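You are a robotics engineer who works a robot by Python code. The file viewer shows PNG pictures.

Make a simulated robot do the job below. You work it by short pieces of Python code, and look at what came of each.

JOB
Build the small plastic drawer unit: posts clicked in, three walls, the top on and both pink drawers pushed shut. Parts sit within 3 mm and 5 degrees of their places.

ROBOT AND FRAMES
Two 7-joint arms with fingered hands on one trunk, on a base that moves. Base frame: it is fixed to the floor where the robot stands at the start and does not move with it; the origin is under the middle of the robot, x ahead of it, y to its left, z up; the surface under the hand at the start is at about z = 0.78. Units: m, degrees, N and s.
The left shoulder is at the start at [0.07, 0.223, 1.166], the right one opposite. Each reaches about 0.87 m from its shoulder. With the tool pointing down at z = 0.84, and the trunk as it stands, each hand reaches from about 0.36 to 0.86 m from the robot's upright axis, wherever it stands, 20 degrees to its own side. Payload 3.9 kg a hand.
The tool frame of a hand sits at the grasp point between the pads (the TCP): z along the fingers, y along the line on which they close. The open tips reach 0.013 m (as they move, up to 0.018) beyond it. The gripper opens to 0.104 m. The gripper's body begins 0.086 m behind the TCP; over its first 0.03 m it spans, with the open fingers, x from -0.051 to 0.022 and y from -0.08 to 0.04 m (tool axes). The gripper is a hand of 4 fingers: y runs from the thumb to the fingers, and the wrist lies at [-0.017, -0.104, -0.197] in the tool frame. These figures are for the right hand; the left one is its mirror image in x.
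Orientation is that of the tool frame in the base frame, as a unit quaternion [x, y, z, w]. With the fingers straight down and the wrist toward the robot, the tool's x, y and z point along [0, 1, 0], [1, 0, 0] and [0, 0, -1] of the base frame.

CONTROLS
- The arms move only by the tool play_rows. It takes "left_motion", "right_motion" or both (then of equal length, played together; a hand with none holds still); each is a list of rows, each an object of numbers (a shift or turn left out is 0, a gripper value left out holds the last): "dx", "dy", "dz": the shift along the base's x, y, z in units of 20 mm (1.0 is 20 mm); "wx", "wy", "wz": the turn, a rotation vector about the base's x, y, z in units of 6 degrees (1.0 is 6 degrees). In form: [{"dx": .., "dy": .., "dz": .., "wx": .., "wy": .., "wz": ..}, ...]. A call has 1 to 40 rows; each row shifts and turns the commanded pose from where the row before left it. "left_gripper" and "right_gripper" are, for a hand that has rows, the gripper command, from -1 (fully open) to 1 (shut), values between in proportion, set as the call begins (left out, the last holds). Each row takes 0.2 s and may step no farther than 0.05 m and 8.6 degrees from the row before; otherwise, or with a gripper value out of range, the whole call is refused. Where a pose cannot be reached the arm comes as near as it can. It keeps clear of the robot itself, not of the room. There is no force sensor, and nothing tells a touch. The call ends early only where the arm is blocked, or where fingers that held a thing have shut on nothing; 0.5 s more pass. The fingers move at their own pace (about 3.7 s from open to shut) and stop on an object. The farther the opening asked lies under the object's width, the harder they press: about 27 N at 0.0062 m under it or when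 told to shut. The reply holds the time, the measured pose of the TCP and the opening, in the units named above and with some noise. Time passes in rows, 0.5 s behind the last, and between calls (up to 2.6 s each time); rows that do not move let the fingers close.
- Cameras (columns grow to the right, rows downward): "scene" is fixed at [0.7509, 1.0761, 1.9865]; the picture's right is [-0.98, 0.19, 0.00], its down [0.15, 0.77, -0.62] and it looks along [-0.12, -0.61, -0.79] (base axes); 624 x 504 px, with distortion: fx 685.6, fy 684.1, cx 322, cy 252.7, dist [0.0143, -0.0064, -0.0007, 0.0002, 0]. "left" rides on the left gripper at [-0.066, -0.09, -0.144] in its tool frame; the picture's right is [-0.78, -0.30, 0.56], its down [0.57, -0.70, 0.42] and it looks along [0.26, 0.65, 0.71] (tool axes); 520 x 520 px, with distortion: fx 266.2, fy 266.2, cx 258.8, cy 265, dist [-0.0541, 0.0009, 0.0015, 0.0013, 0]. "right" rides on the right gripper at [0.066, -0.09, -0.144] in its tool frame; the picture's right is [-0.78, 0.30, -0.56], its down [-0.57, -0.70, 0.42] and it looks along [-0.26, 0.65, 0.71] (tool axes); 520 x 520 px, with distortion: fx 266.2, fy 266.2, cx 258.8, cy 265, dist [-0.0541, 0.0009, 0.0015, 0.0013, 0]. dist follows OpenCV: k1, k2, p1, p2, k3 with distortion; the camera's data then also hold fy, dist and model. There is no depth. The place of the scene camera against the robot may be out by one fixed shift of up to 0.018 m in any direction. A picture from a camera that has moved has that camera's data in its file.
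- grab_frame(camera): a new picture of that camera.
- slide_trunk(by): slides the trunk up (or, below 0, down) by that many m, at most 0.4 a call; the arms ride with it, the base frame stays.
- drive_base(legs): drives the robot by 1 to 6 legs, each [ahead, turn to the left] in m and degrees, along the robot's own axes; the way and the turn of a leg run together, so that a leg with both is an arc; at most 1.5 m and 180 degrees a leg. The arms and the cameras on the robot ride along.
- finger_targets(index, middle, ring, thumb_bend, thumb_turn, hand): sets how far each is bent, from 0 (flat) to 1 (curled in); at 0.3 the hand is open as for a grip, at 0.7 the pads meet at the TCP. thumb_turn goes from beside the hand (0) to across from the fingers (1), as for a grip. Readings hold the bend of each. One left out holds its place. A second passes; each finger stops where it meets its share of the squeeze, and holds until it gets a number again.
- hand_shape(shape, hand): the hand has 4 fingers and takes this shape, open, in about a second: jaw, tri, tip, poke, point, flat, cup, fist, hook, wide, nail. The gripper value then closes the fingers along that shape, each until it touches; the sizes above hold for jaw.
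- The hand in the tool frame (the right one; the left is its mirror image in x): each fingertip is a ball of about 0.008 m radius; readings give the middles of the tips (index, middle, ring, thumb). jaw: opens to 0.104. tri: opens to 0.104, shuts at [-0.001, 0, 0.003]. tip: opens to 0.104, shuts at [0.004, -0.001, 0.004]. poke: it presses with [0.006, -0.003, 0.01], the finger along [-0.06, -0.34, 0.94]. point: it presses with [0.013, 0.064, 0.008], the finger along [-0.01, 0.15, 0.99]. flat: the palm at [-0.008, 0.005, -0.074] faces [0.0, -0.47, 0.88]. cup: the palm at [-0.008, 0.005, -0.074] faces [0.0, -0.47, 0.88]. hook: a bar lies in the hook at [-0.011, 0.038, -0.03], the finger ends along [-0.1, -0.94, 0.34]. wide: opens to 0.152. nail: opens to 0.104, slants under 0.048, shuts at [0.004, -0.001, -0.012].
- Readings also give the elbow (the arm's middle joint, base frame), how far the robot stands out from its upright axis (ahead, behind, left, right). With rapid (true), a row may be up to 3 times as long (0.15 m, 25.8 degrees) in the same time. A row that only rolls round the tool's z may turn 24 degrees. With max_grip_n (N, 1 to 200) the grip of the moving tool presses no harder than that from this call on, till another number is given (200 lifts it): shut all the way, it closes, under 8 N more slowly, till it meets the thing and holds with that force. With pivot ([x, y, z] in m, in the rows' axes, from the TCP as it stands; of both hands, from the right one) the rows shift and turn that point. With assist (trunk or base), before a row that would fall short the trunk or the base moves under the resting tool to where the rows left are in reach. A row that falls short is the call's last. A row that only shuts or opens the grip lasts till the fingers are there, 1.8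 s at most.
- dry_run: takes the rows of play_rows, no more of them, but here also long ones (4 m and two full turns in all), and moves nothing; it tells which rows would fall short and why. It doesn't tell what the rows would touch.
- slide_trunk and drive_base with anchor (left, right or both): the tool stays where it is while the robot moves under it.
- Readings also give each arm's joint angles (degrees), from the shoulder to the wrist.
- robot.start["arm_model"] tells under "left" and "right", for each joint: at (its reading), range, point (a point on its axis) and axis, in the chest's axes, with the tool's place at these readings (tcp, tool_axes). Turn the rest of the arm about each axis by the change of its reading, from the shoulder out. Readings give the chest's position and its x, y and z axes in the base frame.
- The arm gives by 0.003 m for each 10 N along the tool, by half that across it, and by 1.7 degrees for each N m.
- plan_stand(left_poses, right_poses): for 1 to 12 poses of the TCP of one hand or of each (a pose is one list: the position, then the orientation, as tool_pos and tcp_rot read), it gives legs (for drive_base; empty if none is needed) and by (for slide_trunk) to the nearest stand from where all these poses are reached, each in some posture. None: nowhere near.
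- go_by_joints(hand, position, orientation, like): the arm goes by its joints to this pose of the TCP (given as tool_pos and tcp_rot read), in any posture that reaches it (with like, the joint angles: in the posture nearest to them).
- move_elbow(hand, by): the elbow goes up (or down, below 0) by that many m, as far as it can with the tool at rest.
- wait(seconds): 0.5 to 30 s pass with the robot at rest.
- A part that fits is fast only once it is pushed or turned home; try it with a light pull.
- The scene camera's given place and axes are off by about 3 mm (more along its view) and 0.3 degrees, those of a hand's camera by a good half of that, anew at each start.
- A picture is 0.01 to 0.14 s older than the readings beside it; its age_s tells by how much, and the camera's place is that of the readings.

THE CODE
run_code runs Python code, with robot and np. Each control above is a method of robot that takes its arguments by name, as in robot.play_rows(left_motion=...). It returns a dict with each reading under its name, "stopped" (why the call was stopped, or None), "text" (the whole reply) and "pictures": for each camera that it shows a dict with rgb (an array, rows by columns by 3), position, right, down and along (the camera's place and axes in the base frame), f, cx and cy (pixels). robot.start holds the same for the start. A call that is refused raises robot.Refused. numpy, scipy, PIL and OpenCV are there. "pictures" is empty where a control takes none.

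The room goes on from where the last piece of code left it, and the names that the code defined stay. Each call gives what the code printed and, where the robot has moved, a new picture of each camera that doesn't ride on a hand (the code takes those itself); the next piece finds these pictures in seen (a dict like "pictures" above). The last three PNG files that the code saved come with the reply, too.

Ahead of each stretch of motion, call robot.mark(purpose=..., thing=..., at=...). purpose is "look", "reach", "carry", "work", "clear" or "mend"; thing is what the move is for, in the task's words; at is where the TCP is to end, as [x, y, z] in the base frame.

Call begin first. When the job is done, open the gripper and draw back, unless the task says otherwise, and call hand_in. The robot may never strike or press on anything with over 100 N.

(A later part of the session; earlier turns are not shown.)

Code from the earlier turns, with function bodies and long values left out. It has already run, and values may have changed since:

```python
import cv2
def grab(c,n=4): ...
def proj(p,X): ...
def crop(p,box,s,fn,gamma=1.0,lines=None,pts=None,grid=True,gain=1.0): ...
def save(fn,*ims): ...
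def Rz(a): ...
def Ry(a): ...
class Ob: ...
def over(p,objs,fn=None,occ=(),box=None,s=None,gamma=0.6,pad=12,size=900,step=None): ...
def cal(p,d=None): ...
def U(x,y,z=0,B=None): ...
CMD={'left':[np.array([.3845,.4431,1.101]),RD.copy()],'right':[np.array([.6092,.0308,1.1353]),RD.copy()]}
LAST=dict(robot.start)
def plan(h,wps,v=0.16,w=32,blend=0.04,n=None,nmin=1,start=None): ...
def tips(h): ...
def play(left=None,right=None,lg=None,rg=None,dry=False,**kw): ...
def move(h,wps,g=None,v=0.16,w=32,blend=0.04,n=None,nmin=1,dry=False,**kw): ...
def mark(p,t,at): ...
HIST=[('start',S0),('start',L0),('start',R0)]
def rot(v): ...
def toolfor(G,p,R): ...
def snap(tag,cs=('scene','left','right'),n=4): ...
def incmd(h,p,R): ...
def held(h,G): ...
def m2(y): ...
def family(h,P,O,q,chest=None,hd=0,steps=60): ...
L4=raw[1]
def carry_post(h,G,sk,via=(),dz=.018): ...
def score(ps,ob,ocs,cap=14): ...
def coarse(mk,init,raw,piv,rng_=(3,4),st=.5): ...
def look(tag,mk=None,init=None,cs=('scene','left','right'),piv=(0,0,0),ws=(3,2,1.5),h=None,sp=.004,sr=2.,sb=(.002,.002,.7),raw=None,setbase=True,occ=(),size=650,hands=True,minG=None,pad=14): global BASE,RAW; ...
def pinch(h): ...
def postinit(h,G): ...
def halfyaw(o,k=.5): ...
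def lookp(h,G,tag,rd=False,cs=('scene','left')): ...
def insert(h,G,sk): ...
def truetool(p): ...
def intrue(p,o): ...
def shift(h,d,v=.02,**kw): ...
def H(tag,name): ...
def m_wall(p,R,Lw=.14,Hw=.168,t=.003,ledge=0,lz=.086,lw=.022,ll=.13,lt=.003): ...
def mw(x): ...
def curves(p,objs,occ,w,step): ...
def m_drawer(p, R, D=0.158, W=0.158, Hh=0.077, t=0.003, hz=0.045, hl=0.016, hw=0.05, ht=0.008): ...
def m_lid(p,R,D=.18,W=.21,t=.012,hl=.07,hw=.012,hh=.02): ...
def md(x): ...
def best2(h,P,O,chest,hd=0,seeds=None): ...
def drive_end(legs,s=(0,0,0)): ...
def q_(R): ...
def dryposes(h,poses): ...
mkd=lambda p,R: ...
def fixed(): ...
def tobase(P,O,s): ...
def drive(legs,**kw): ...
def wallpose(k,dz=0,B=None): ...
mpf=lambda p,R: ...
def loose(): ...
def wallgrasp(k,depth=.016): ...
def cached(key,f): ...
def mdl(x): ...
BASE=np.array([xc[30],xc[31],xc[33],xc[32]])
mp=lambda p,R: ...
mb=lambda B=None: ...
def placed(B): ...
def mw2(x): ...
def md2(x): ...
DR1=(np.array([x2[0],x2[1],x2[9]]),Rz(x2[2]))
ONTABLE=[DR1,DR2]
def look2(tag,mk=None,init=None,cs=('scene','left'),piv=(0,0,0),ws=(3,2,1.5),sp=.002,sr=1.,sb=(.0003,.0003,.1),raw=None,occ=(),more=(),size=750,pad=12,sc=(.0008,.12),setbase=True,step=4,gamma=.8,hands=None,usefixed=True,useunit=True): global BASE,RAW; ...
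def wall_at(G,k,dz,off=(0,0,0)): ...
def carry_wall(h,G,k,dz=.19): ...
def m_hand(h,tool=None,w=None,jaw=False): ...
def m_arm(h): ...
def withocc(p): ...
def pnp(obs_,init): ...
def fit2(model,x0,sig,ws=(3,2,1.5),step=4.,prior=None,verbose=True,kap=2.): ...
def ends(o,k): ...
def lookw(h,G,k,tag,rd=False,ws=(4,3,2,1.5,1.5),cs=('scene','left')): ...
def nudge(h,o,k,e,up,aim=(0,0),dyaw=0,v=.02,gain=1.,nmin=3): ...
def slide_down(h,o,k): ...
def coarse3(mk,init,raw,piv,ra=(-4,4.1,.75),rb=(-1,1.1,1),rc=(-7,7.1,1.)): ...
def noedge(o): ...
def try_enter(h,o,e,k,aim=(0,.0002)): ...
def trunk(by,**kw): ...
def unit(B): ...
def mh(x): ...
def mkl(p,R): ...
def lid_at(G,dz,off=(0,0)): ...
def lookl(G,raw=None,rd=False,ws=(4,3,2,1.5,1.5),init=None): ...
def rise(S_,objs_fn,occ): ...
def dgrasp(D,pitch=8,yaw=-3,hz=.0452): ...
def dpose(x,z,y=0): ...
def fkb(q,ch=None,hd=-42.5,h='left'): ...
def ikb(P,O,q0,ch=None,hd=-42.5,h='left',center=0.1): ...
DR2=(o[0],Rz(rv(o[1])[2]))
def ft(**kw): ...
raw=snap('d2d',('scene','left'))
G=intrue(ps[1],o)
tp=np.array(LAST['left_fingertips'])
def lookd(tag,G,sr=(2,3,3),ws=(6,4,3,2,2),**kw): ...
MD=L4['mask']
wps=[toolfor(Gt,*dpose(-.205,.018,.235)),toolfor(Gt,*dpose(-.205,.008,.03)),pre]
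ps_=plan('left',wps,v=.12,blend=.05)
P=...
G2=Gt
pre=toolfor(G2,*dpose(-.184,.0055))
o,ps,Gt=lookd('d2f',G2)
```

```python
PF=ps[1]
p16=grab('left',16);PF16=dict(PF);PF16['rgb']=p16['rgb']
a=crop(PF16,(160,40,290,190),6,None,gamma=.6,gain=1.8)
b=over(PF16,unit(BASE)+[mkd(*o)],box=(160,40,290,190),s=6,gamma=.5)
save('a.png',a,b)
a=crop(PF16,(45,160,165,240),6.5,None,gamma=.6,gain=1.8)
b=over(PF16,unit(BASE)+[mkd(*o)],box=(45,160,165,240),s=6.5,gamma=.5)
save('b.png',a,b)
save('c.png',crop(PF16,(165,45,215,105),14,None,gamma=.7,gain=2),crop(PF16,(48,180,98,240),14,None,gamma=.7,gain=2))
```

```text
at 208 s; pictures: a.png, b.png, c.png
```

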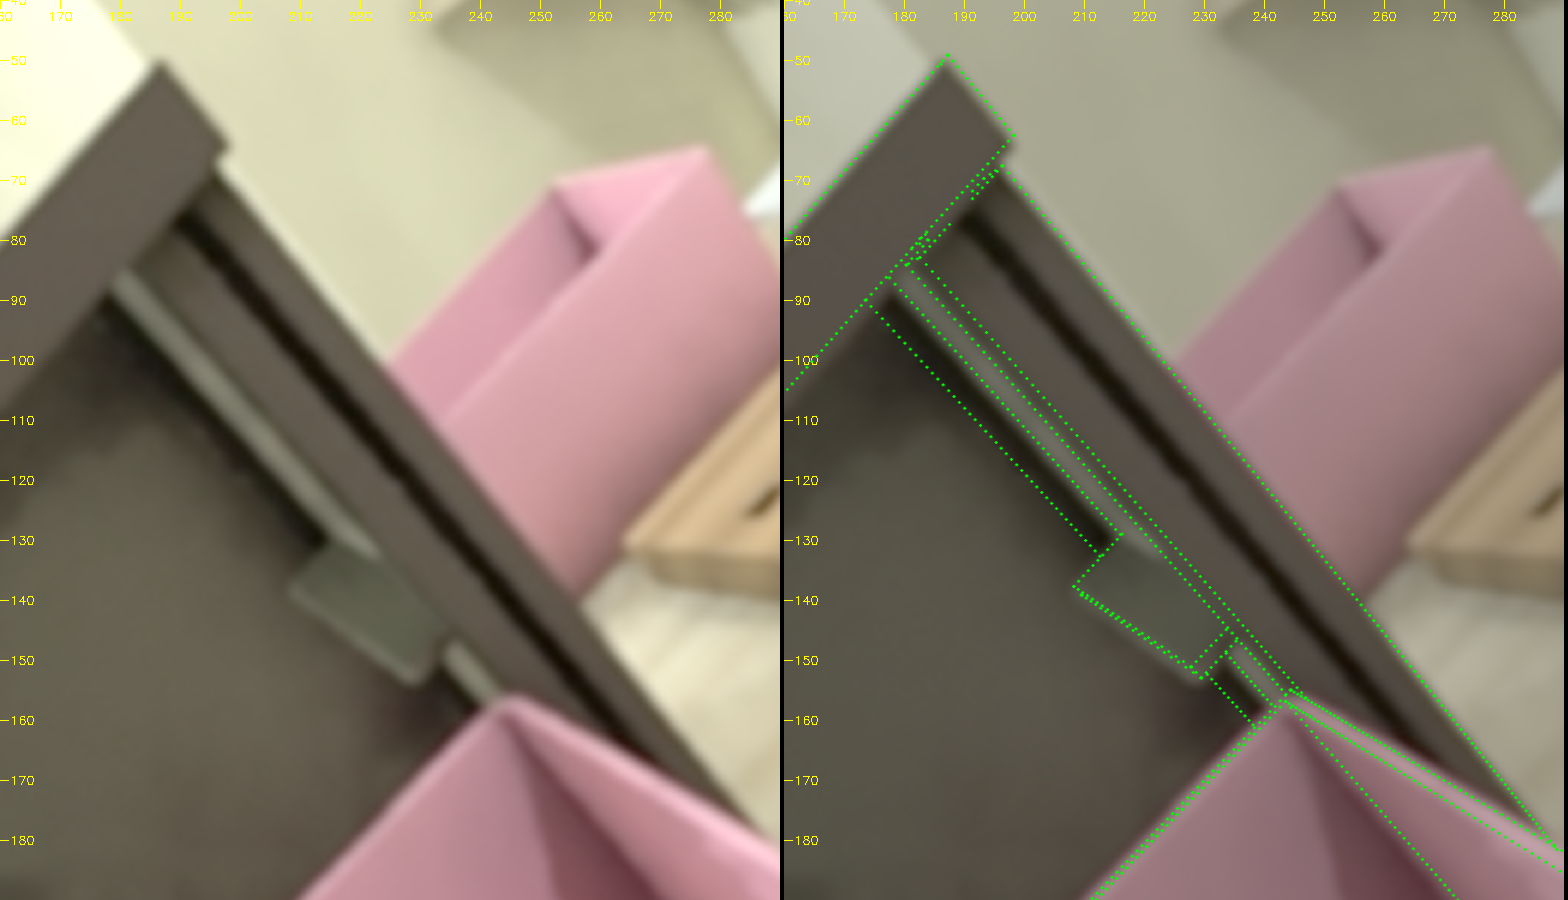

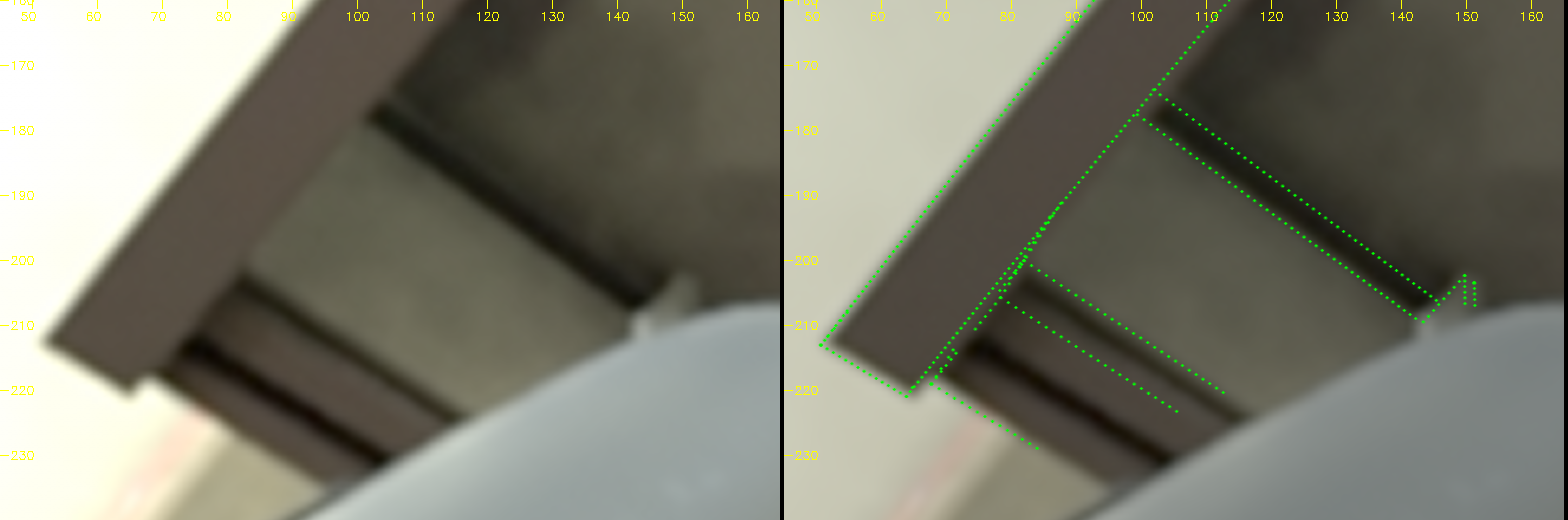

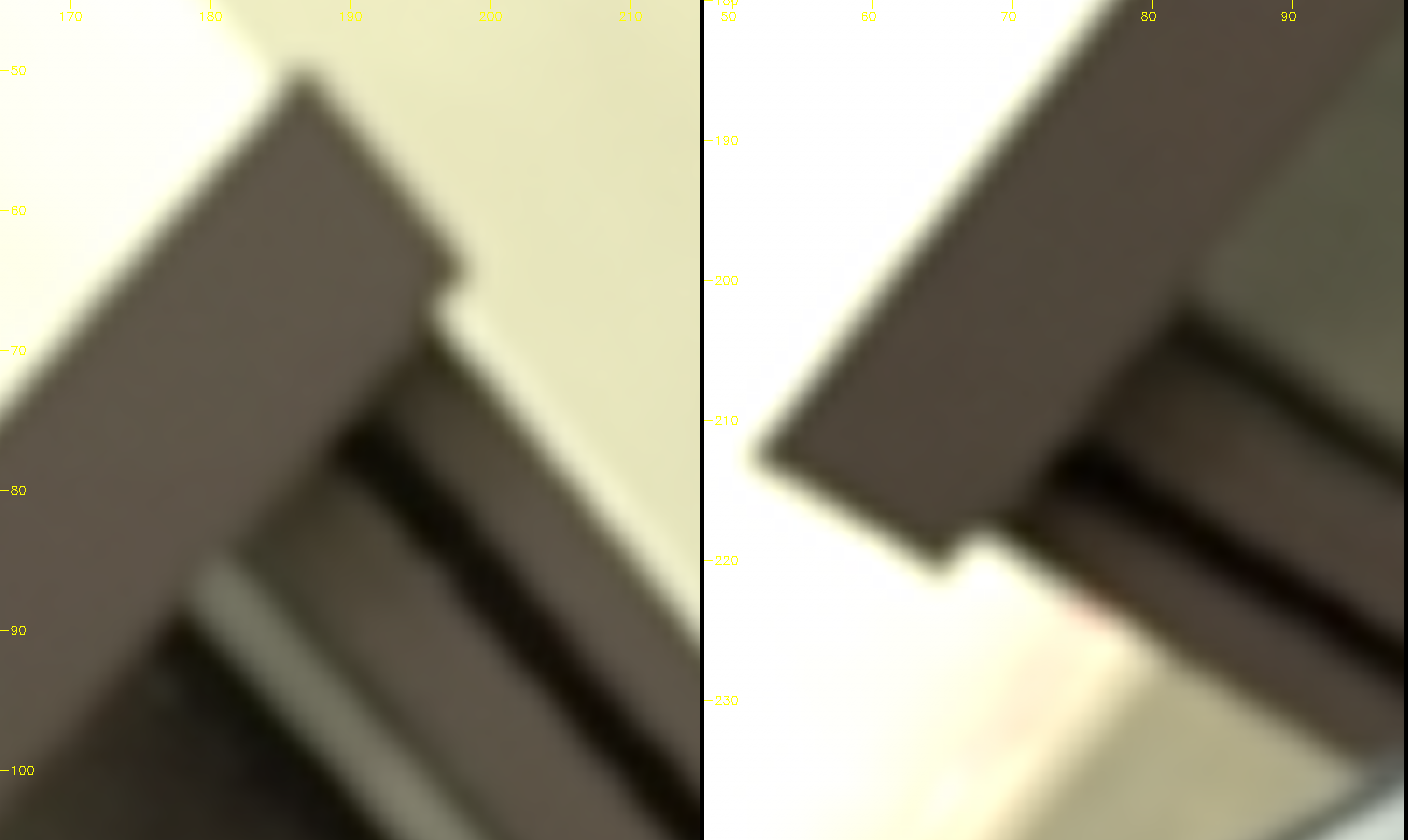

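```python
G2=incmd('left',*o)
move('left',[toolfor(G2,*dpose(-.175,.0037)),toolfor(G2,*dpose(-.152,.0037))],v=.035,blend=.004)
o,ps,Gt=lookd('d2g',G2)
```

```text
left t 209.3 pos [0.3196 0.3205 0.8535] err mm [-0.5  0.1  1. ] deg [0.02 0.13 0.23] open 0.0163 q [-26.5, 13.0, -26.7, 95.5, -49.1, -45.1, 77.8] stop None
n,med [(587, 0.13), (690, 0.38)] cost 901
base [ 0.5637  0.2961  0.7979 -6.0084] d [ 1.15  0.72 -0.7 ] cams [[0.71, 0.75, 0.01, 0.07, -0.15, -0.11]]
obj [0.3911 0.3265 0.8125] [0.29 2.16 0.33] moved [-19.3   6.5  14.1] [0.19 2.18 5.63] 
 in unit mm [-174.8   12.1   14.5] rot [0.18 2.18 6.34] sd [0.23 0.19 0.2 ] [0.08 0.07 0.06]
tool err mm [-0.8  0.4  0.6] [-0.06 -0.09  0.23]
tips in drawer frame [[-56.2, -19.4, 35.5], [-55.5, 2.1, 35.7], [-40.3, 18.4, 43.5], [-85.6, -10.1, 32.0]]
corners in unit [[-104.2, 100.5, 11.9], [-86.5, -58.5, 11.1], [-263.1, 82.8, 18.0], [-245.4, -76.2, 17.2], [-101.2, 100.4, 88.4], [-83.6, -58.6, 87.6]]
at 209 s; pictures: scene, a.png
```

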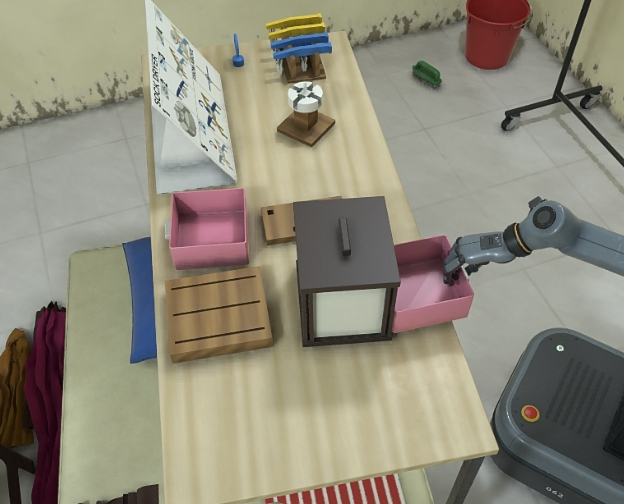

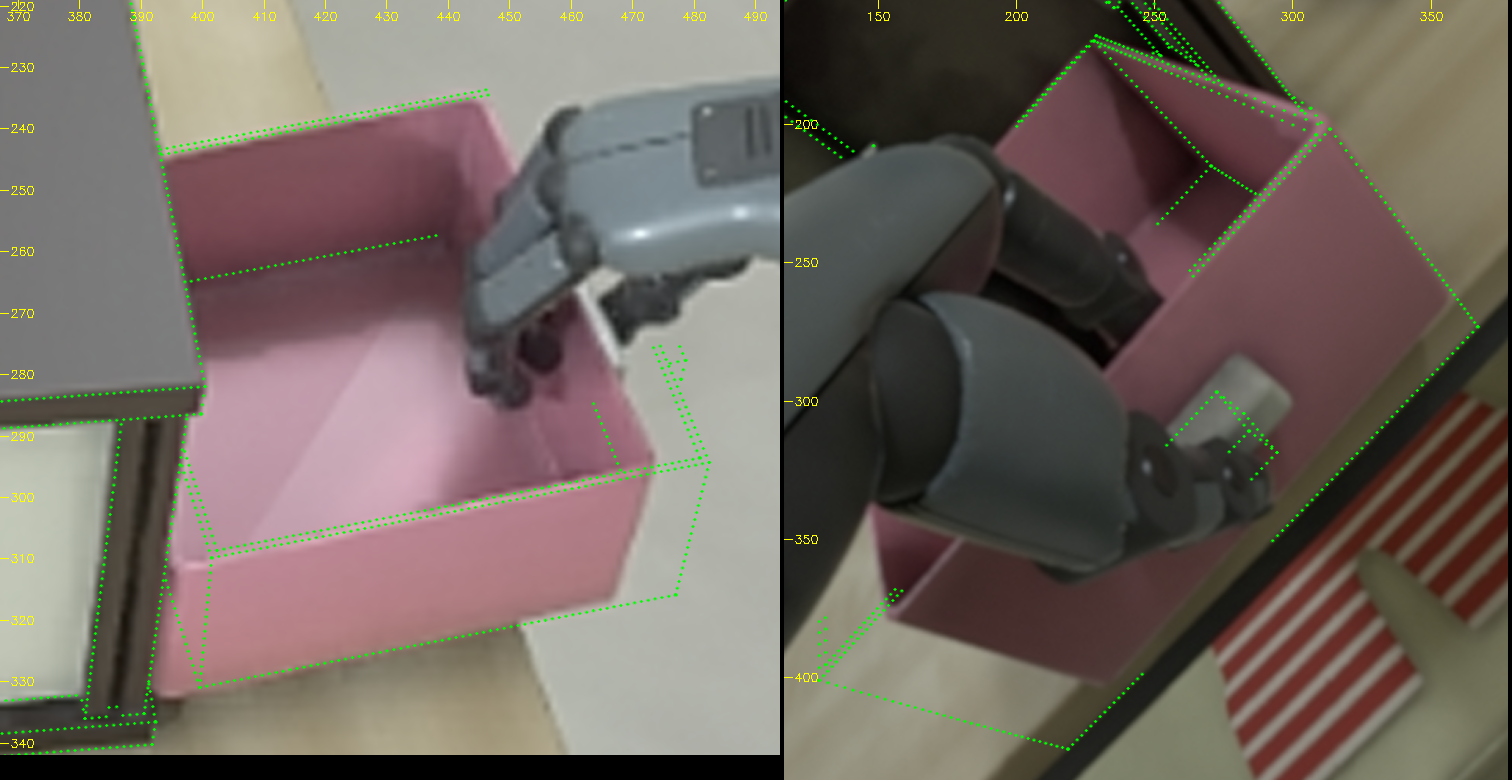

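```python
tips('left')
raw=RAW
def relook(tag,init,raw,ws=(6,4,3,2,2),sb=(.002,.002,1.)):
    o,ps=look2(tag,mkd,init,raw=raw,piv=[-.087,0,.045],sp=[.002,.002,.002],sr=[2,3,3],size=780,ws=ws,sb=sb)
    Gt=intrue(ps[1],o);tp=np.array(raw[1]['tips']);print('tips in drawer frame',((tp-Gt[0])@Gt[1]*1000).round(1).tolist())
    C=np.array([[.08,.08,0],[.08,-.08,0],[-.08,.08,0],[-.08,-.08,0],[.08,.08,.0765],[.08,-.08,.0765]]);print('corners in unit',(((o[0]+C@o[1].T)-BASE[:3])@Rz(BASE[3])*1000).round(1).tolist())
    return o,ps,Gt
def turned(o,r,piv=[-.087,0,.045]):
    R=o[1]@rot(r);return o[0]+o[1]@piv-R@piv,R
o,ps,Gt=relook('d2g',turned(held('left',G2),[0,0,7]),raw)
save('b.png',crop(ps[0],(370,270,420,350),11,None,gamma=.7),over(ps[0],unit(BASE)+[mkd(*o)],box=(370,270,420,350),s=11))
crop(ps[1],(0,0,400,420),2.8,'c.png',gamma=.6)
```

```text
left tips [[-0.0091, 0.0196, 0.0061], [0.0117, 0.0144, 0.0053], [0.0318, 0.0258, 0.0001], [-0.0083, -0.0113, 0.0036]] bend [0.59, 0.64, 0.56, 0.72, 0.96]
n,med [(577, 0.13), (645, 0.27)] cost 755
base [ 0.5638  0.296   0.7979 -6.0283] d [ 0.07 -0.07 -0.02] cams [[0.52, 0.04, -0.22, -0.04, -0.09, -0.15]]
obj [0.4102 0.3206 0.8022] [-0.2  -0.2   2.93] moved [-1.4 -1.2  0.3] [-0.2  -0.2   1.24] 
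 in unit mm [-155.3    8.3    4.3] rot [-0.18 -0.21  8.96] sd [0.22 0.19 0.2 ] [0.09 0.08 0.06]
tool err mm [-0.9  0.2  0.9] [-0.07  0.03  0.29]
tips in drawer frame [[-74.3, -10.6, 48.3], [-72.7, 10.8, 48.7], [-56.4, 26.4, 55.9], [-103.4, 0.0, 46.2]]
corners in unit [[-88.7, 99.8, 4.2], [-63.8, -58.3, 4.8], [-246.8, 74.8, 3.7], [-221.8, -83.2, 4.3], [-89.0, 100.0, 80.7], [-64.1, -58.1, 81.3]]
at 209 s; pictures: a.png, b.png, c.png
```

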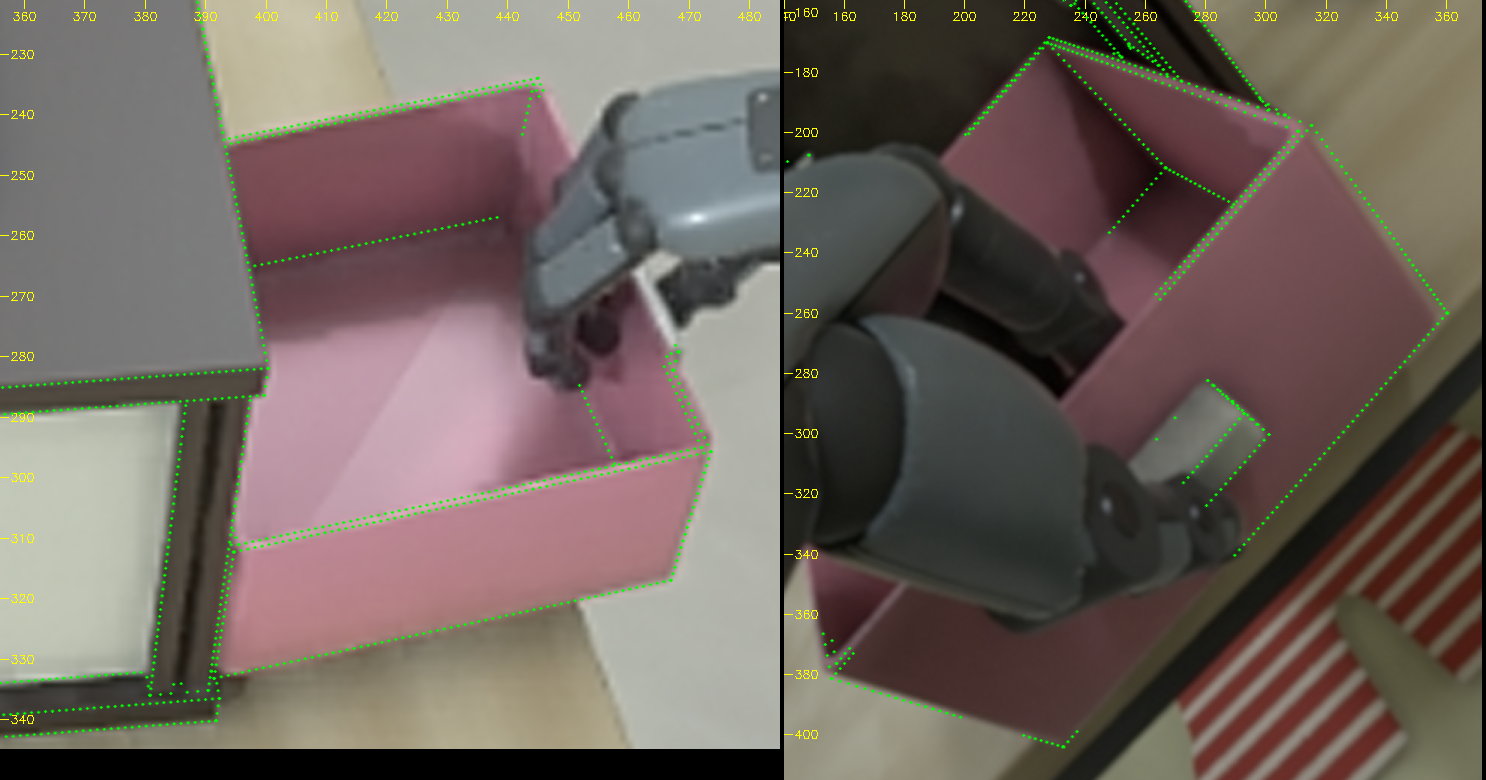

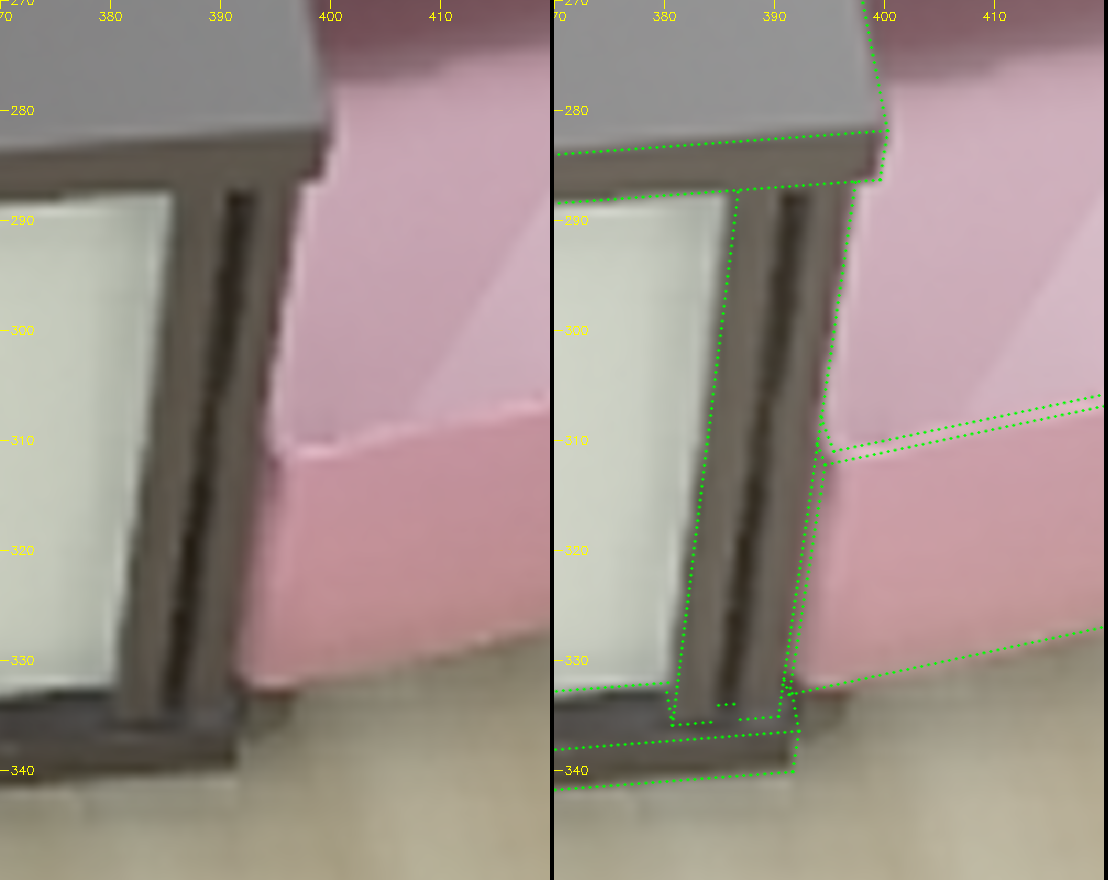

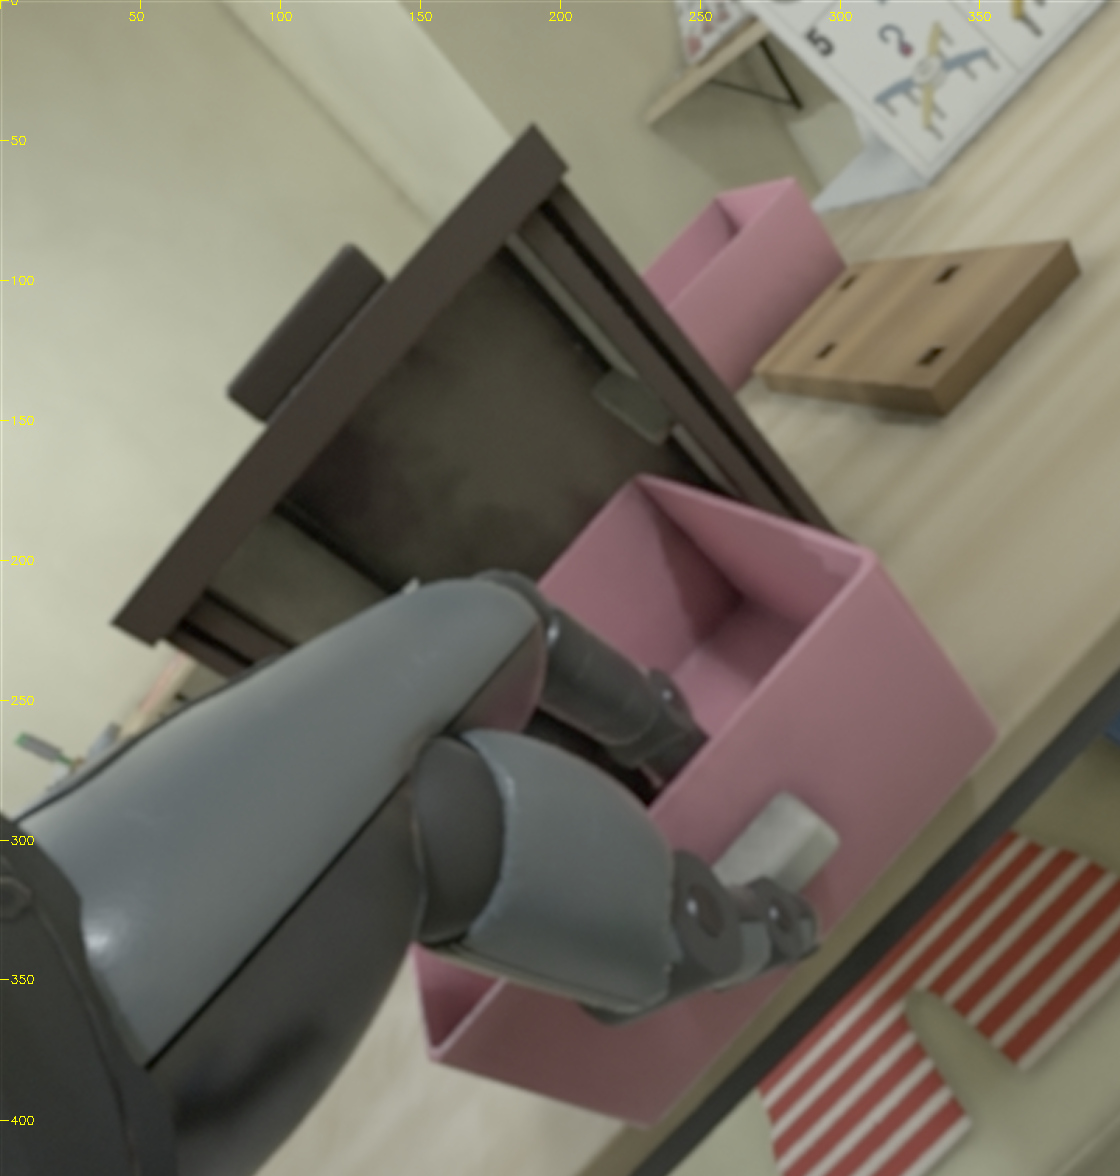

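```python
from scipy.ndimage import map_coordinates
def prof(p,A,B,u,n=30,rng=.012,st=.0002):
    s=np.arange(-rng,rng+1e-9,st);out=[]
    im=(p['rgb']/255.)**2.2
    for t in np.linspace(0,1,n):
        X=np.array(A)*(1-t)+np.array(B)*t+s[:,None]*np.array(u);uv=proj(p,X)
        out.append(np.stack([map_coordinates(im[...,c],[uv[:,1],uv[:,0]],order=1) for c in range(3)],1))
    return s*1000,np.mean(out,0)
def plot(curves,w=520,h=330,marks=(),title=''):
    a=np.full((h,w,3),255,np.uint8);s=curves[0];Y=curves[1];X=lambda v:int((v-s[0])/(s[-1]-s[0])*(w-1))
    for v in range(int(np.ceil(s[0])),int(s[-1])+1):
        cv2.line(a,(X(v),0),(X(v),h),(235,235,235) if v%5 else (190,190,190),1)
        if v%5==0: cv2.putText(a,str(v),(X(v)+2,h-4),0,.4,(0,0,0),1)
    for v in marks: cv2.line(a,(X(v),0),(X(v),h),(0,0,0),1)
    for c,col in enumerate([(255,0,0),(0,160,0),(0,0,255)]):
        cv2.polylines(a,[np.array([[X(v),int(h-15-y/Y.max()*(h-30))] for v,y in zip(s,Y[:,c])])],False,col,1,cv2.LINE_AA)
    cv2.putText(a,title,(5,14),0,.5,(0,0,0),1);return a
B0=np.array([0.5626,0.2954,0.7979,-5.3036]);U0=lambda x,y,z:B0[:3]+Rz(B0[3])@[x,y,z];ey=Rz(B0[3])[:,1];ex=Rz(B0[3])[:,0]
sf=cal([p for t,p in HIST if t=='d2f' and p['name']=='scene'][0])
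r1=[plot(prof(PF16,U0(-.087,-.092,.125),U0(-.087,-.092,.155),ey,rng=.016),marks=(-10,10),title='right post front, y'),
    plot(prof(PF16,U0(-.087,.092,.135),U0(-.087,.092,.158),ey,rng=.016),marks=(-10,10),title='left post front, y'),
    plot(prof(sf,U0(-.077,.102,.09),U0(-.077,.102,.15),ex,rng=.016),marks=(-10,10),title='left post side, x (scene)')]
s,Y=prof(PF16,U0(-.087,-.092,.125),U0(-.087,-.092,.155),ey,rng=.016);s2,Y2=prof(PF16,U0(-.087,.092,.135),U0(-.087,.092,.158),ey,rng=.016)
r2=[plot((s,np.minimum(Y,.03)),marks=(-10,10)),plot((s2,np.minimum(Y2,.02)),marks=(-10,10)),plot(prof(sf,U0(.077,.102,.03),U0(.077,.102,.15),ex,rng=.016),marks=(-10,10),title='left back post side, x (scene)')]
save('a.png',np.vstack([np.hstack(r1),np.hstack(r2)]))
s0=cal([p for t,p in HIST if t=='d2' and p['name']=='scene'][0]);Dp=lambda x,y,z:DR2[0]+DR2[1]@[x,y,z];H_=.0765
r1=[plot(prof(s0,Dp(-.06,sg*.08,H_),Dp(.06,sg*.08,H_),DR2[1][:,1]*sg,rng=.008),w=390,marks=(0,),title='rim y%+d (outward +)'%sg) for sg in (1,-1)]+[plot(prof(s0,Dp(sg*.08,-.06,H_),Dp(sg*.08,.06 if sg>0 else -.02,H_),DR2[1][:,0]*sg,rng=.008),w=390,marks=(0,),title='rim x%+d'%sg) for sg in (1,-1)]
save('b.png',*r1)
```

```text
at 209 s; pictures: a.png, b.png
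```

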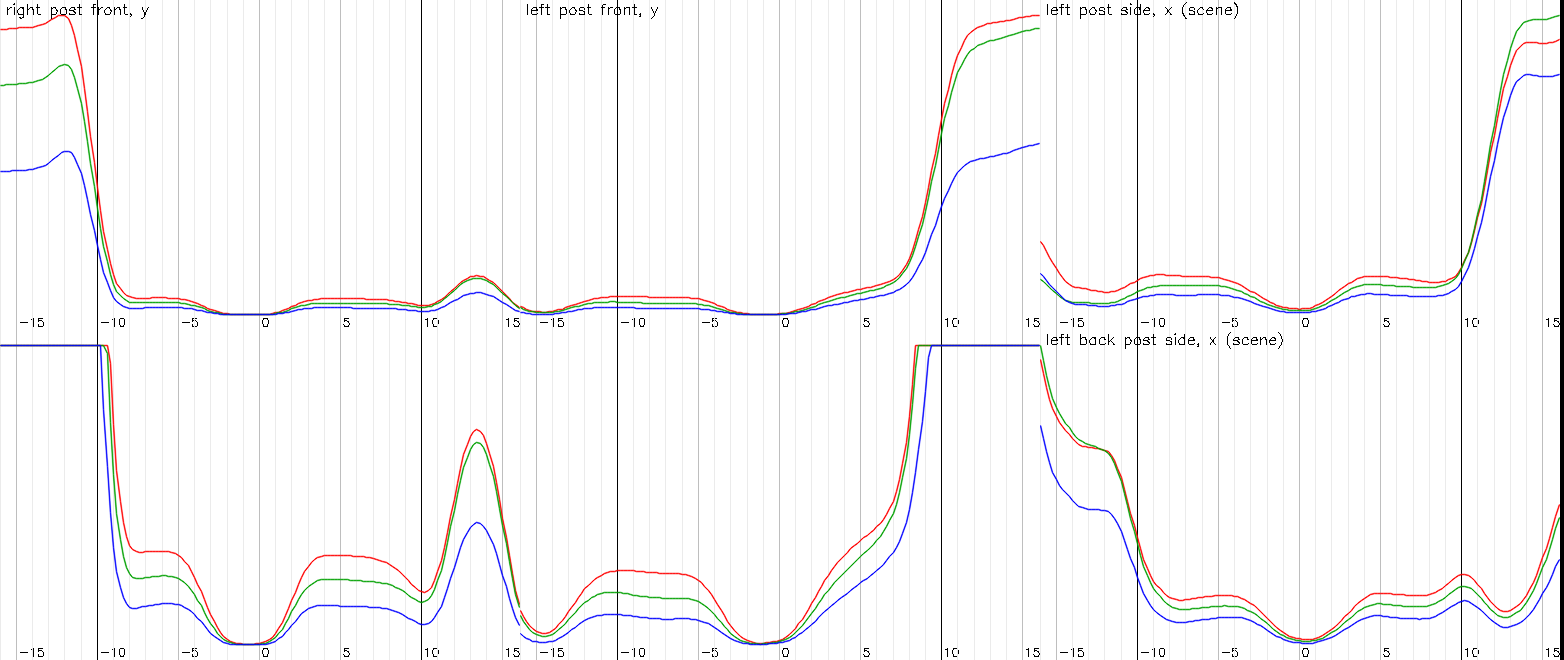

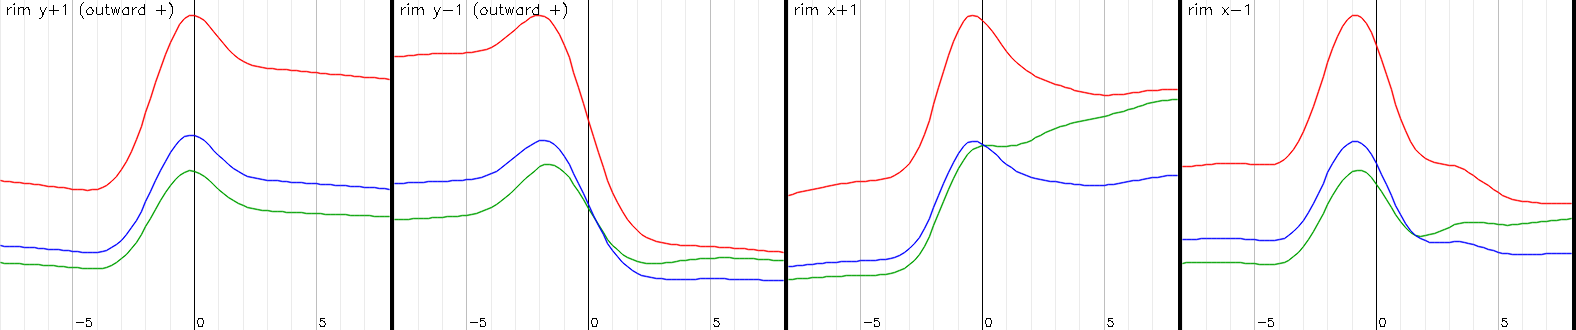

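```python
G2=incmd('left',*o)
T=CMD['left'][0]+Rz(BASE[3])@[-.012,0,0]
mark('mend','pink drawer',T)
move('left',[(T+Rz(BASE[3])@[.004,0,0],CMD['left'][1]),(T,Rz(-2.5)@CMD['left'][1])],v=.03,w=8,blend=.003)
tips('left')
raw=snap('d2h',('scene','left'));raw[1]['mask']=MD
init=coarse3(mkd,held('left',G2),raw,[-.087,0,.045],ra=(0,.1,1),rb=(0,.1,1),rc=(-9,3,.75))
o,ps,Gt=relook('d2h',init,raw,sb=(.0005,.0005,.2))
```

```text
left t 210.8 pos [0.3099 0.3238 0.8523] err mm [ 1.7  2.2 -0.2] deg [ 0.05 -0.05 -0.07] open 0.0162 q [-28.0, 14.1, -27.7, 96.5, -49.7, -43.4, 77.3] stop None
left tips [[-0.0091, 0.0196, 0.0061], [0.011, 0.0149, 0.0051], [0.0318, 0.0258, 0.0001], [-0.0072, -0.0113, 0.0041]] bend [0.59, 0.63, 0.56, 0.72, 0.97]
coarse [(387, [0.0, 0.0, -3.8]), (383, [0.0, 0.0, -3.0]), (358, [0.0, 0.0, -4.5])]
n,med [(571, 0.13), (595, 0.25)] cost 687
base [ 0.5637  0.296   0.7979 -6.0541] d [-0.09 -0.04 -0.03] cams [[0.47, -1.15, 0.07, -0.08, -0.03, -0.04]]
obj [0.3984 0.3127 0.8026] [-0.4   0.12 -3.87] moved [0.6 1.5 0.9] [-0.21  0.31 -0.55] 
 in unit mm [-166.1   -0.8    4.7] rot [-0.4   0.09  2.19] sd [0.2  0.21 0.21] [0.09 0.06 0.07]
tool err mm [0.6 0.3 0.5] [0.05 0.04 0.06]
tips in drawer frame [[-72.8, -11.0, 47.0], [-72.4, 9.6, 47.8], [-57.6, 27.1, 54.9], [-102.1, -1.4, 44.3]]
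corners in unit [[-89.2, 82.2, 4.0], [-83.1, -77.7, 5.1], [-249.1, 76.0, 4.3], [-243.0, -83.8, 5.4], [-89.1, 82.7, 80.5], [-83.0, -77.2, 81.6]]
at 211 s; pictures: scene, a.png
```

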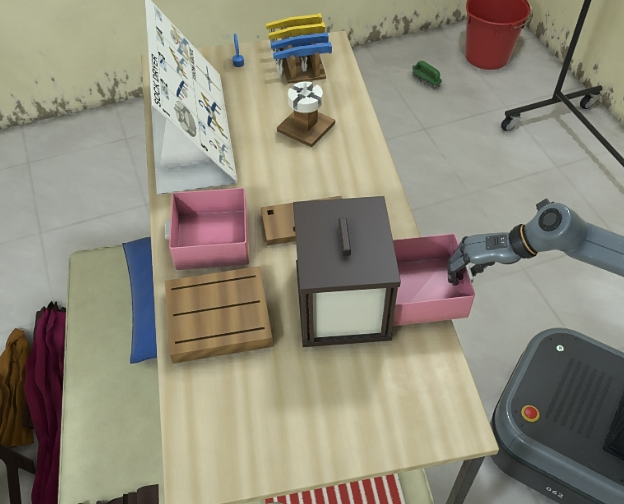

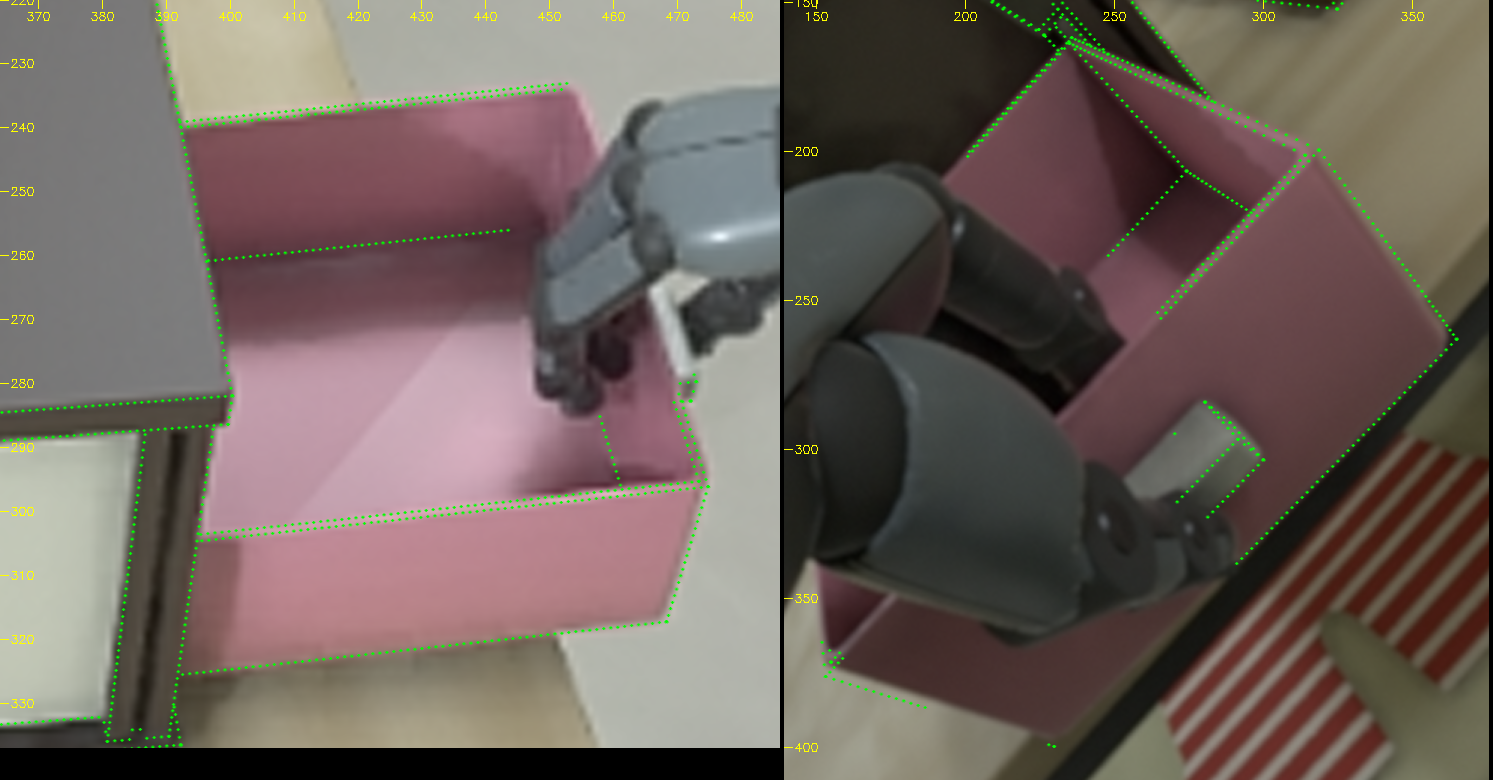

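```python
G2=incmd('left',*o)
def dfar(x,y,z,yaw=0,pitch=0):
    R=Rz(BASE[3]+yaw)@Ry(pitch);return U(x,y,z)-R@[.08,0,0],R
mark('carry','pink drawer',toolfor(G2,*dpose(-.05,.002))[0])
move('left',[toolfor(G2,*dfar(-.0865,-.0022,.0042,2.2)),toolfor(G2,*dfar(-.080,-.0022,.004,1.6)),toolfor(G2,*dfar(-.074,-.001,.0038,0.3))],v=.014,w=5,blend=.001)
tips('left')
raw=snap('d2i',('scene','left'));raw[1]['mask']=MD
init=coarse3(mkd,held('left',G2),raw,[-.087,0,.045],ra=(0,.1,1),rb=(0,.1,1),rc=(-6,6,.75))
o,ps,Gt=relook('d2i',init,raw,sb=(.001,.001,.4))
```

```text
left t 212.8 pos [0.3213 0.3225 0.8517] err mm [1.  0.1 0.2] deg [ 0.09 -0.16 -0.02] open 0.0162 q [-26.5, 15.4, -27.0, 95.8, -47.6, -42.1, 75.3] stop None
left tips [[-0.0091, 0.0196, 0.0061], [0.011, 0.0149, 0.0051], [0.0318, 0.0258, 0.0001], [-0.0072, -0.0113, 0.0041]] bend [0.59, 0.63, 0.56, 0.72, 0.97]
coarse [(367, [0.0, 0.0, 0.0]), (363, [0.0, 0.0, -0.8]), (352, [0.0, 0.0, -1.5])]
n,med [(561, 0.13), (584, 0.26)] cost 681
base [ 0.5637  0.296   0.7979 -6.0587] d [ 0.01  0.02 -0.  ] cams [[0.38, -0.98, 0.44, -0.03, -0.09, -0.07]]
obj [0.4114 0.3102 0.8022] [ 0.15 -0.27 -5.99] moved [ 0.8 -0.3  0.1] [ 0.17 -0.26 -0.24] 
 in unit mm [-153.    -2.     4.3] rot [ 0.17 -0.26  0.06] sd [0.25 0.24 0.24] [0.09 0.07 0.08]
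tool err mm [ 1.1 -0.6  0.4] [ 0.06 -0.14  0.1 ]
tips in drawer frame [[-72.9, -11.4, 46.8], [-72.6, 9.2, 47.6], [-57.9, 26.8, 54.7], [-102.3, -1.9, 44.2]]
corners in unit [[-73.1, 78.1, 4.9], [-72.9, -81.9, 4.4], [-233.1, 77.9, 4.1], [-232.9, -82.1, 3.7], [-73.4, 77.8, 81.4], [-73.2, -82.2, 80.9]]
at 213 s; pictures: scene, a.png
```

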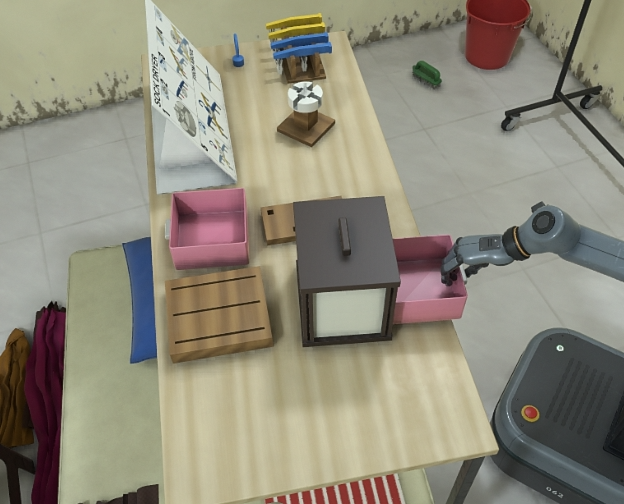

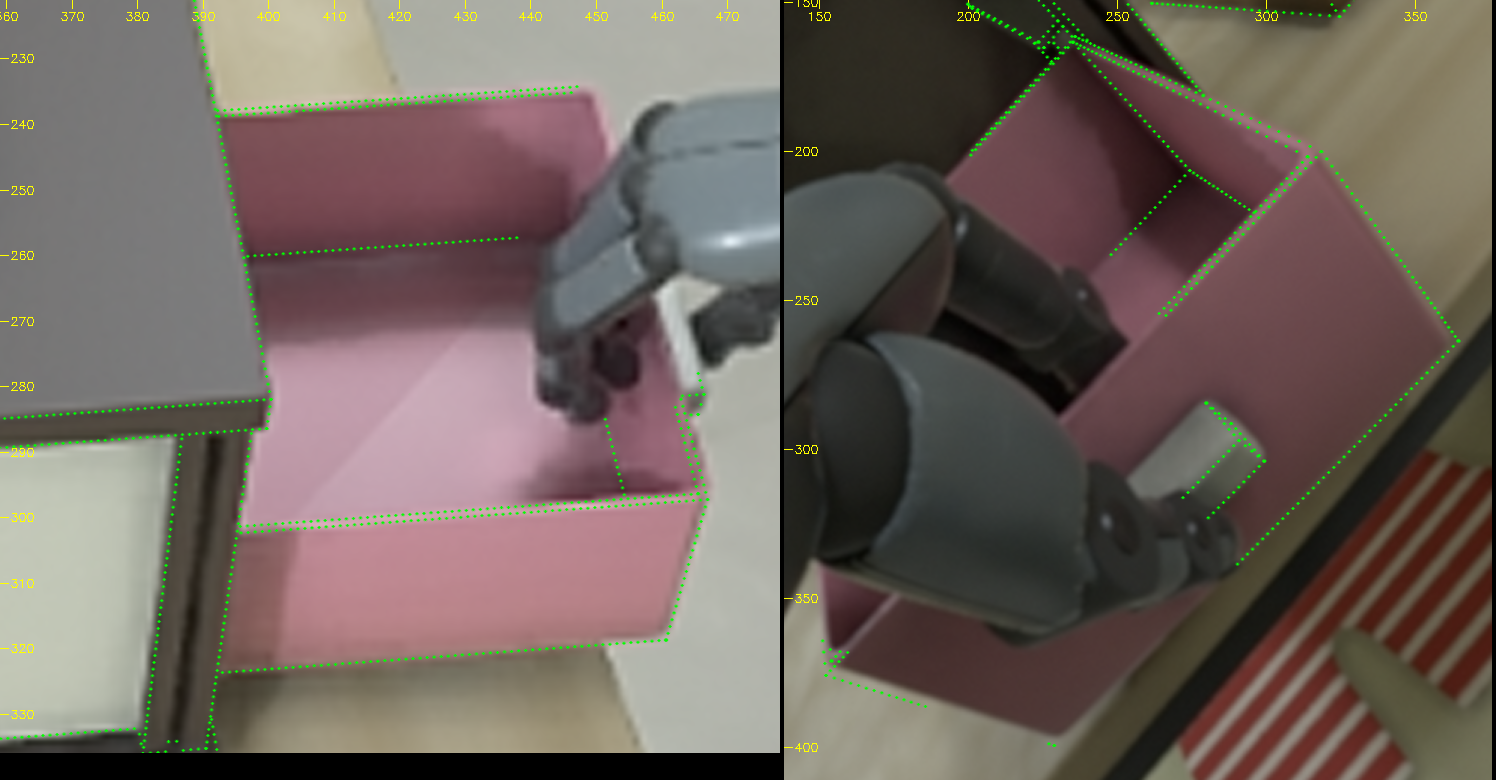

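```python
G2=incmd('left',*o)
move('left',[toolfor(G2,*dfar(-.069,-.0013,.003)),toolfor(G2,*dfar(-.057,-.0012,.003))],v=.025,w=5,blend=.001)
tips('left')
raw=snap('d2j',('scene','left'));raw[1]['mask']=MD
o,ps,Gt=relook('d2j',held('left',G2),raw,sb=(.002,.002,.6))
save('b.png',crop(ps[1],(190,130,270,210),9,None,gamma=.6,gain=1.8),over(ps[1],unit(BASE)+[mkd(*o)],box=(190,130,270,210),s=9,gamma=.5))
```

```text
left t 214.3 pos [0.3377 0.3237 0.851 ] err mm [1.1 1.9 0.4] deg [-0.23 -0.18  0.16] open 0.0162 q [-24.8, 16.2, -25.8, 94.9, -44.6, -41.2, 74.0] stop None
left tips [[-0.0091, 0.0196, 0.0061], [0.011, 0.0163, 0.0046], [0.0318, 0.0258, 0.0001], [-0.0072, -0.0113, 0.0041]] bend [0.59, 0.63, 0.56, 0.72, 0.97]
n,med [(551, 0.13), (607, 0.25)] cost 684
base [ 0.5637  0.296   0.7979 -6.0644] d [-0.01  0.01 -0.01] cams [[-0.26, -0.41, 1.07, 0.07, -0.03, -0.15]]
obj [0.4278 0.3098 0.8005] [-0.52  0.05 -5.78] moved [ 0.4  0.6 -0.4] [-0.52  0.03  0.27] 
 in unit mm [-136.6   -0.6    2.5] rot [-0.52  0.03  0.28] sd [0.22 0.21 0.21] [0.1  0.08 0.07]
tool err mm [1.6 0.8 0.5] [-0.24 -0.15  0.16]
tips in drawer frame [[-73.0, -10.6, 47.3], [-71.4, 9.7, 48.8], [-57.8, 27.5, 55.3], [-102.4, -1.1, 44.6]]
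corners in unit [[-57.0, 79.7, 1.8], [-56.2, -80.2, 3.2], [-217.0, 79.0, 1.9], [-216.2, -81.0, 3.3], [-57.0, 80.4, 78.3], [-56.2, -79.6, 79.7]]
at 214 s; pictures: scene, a.png, b.png
```

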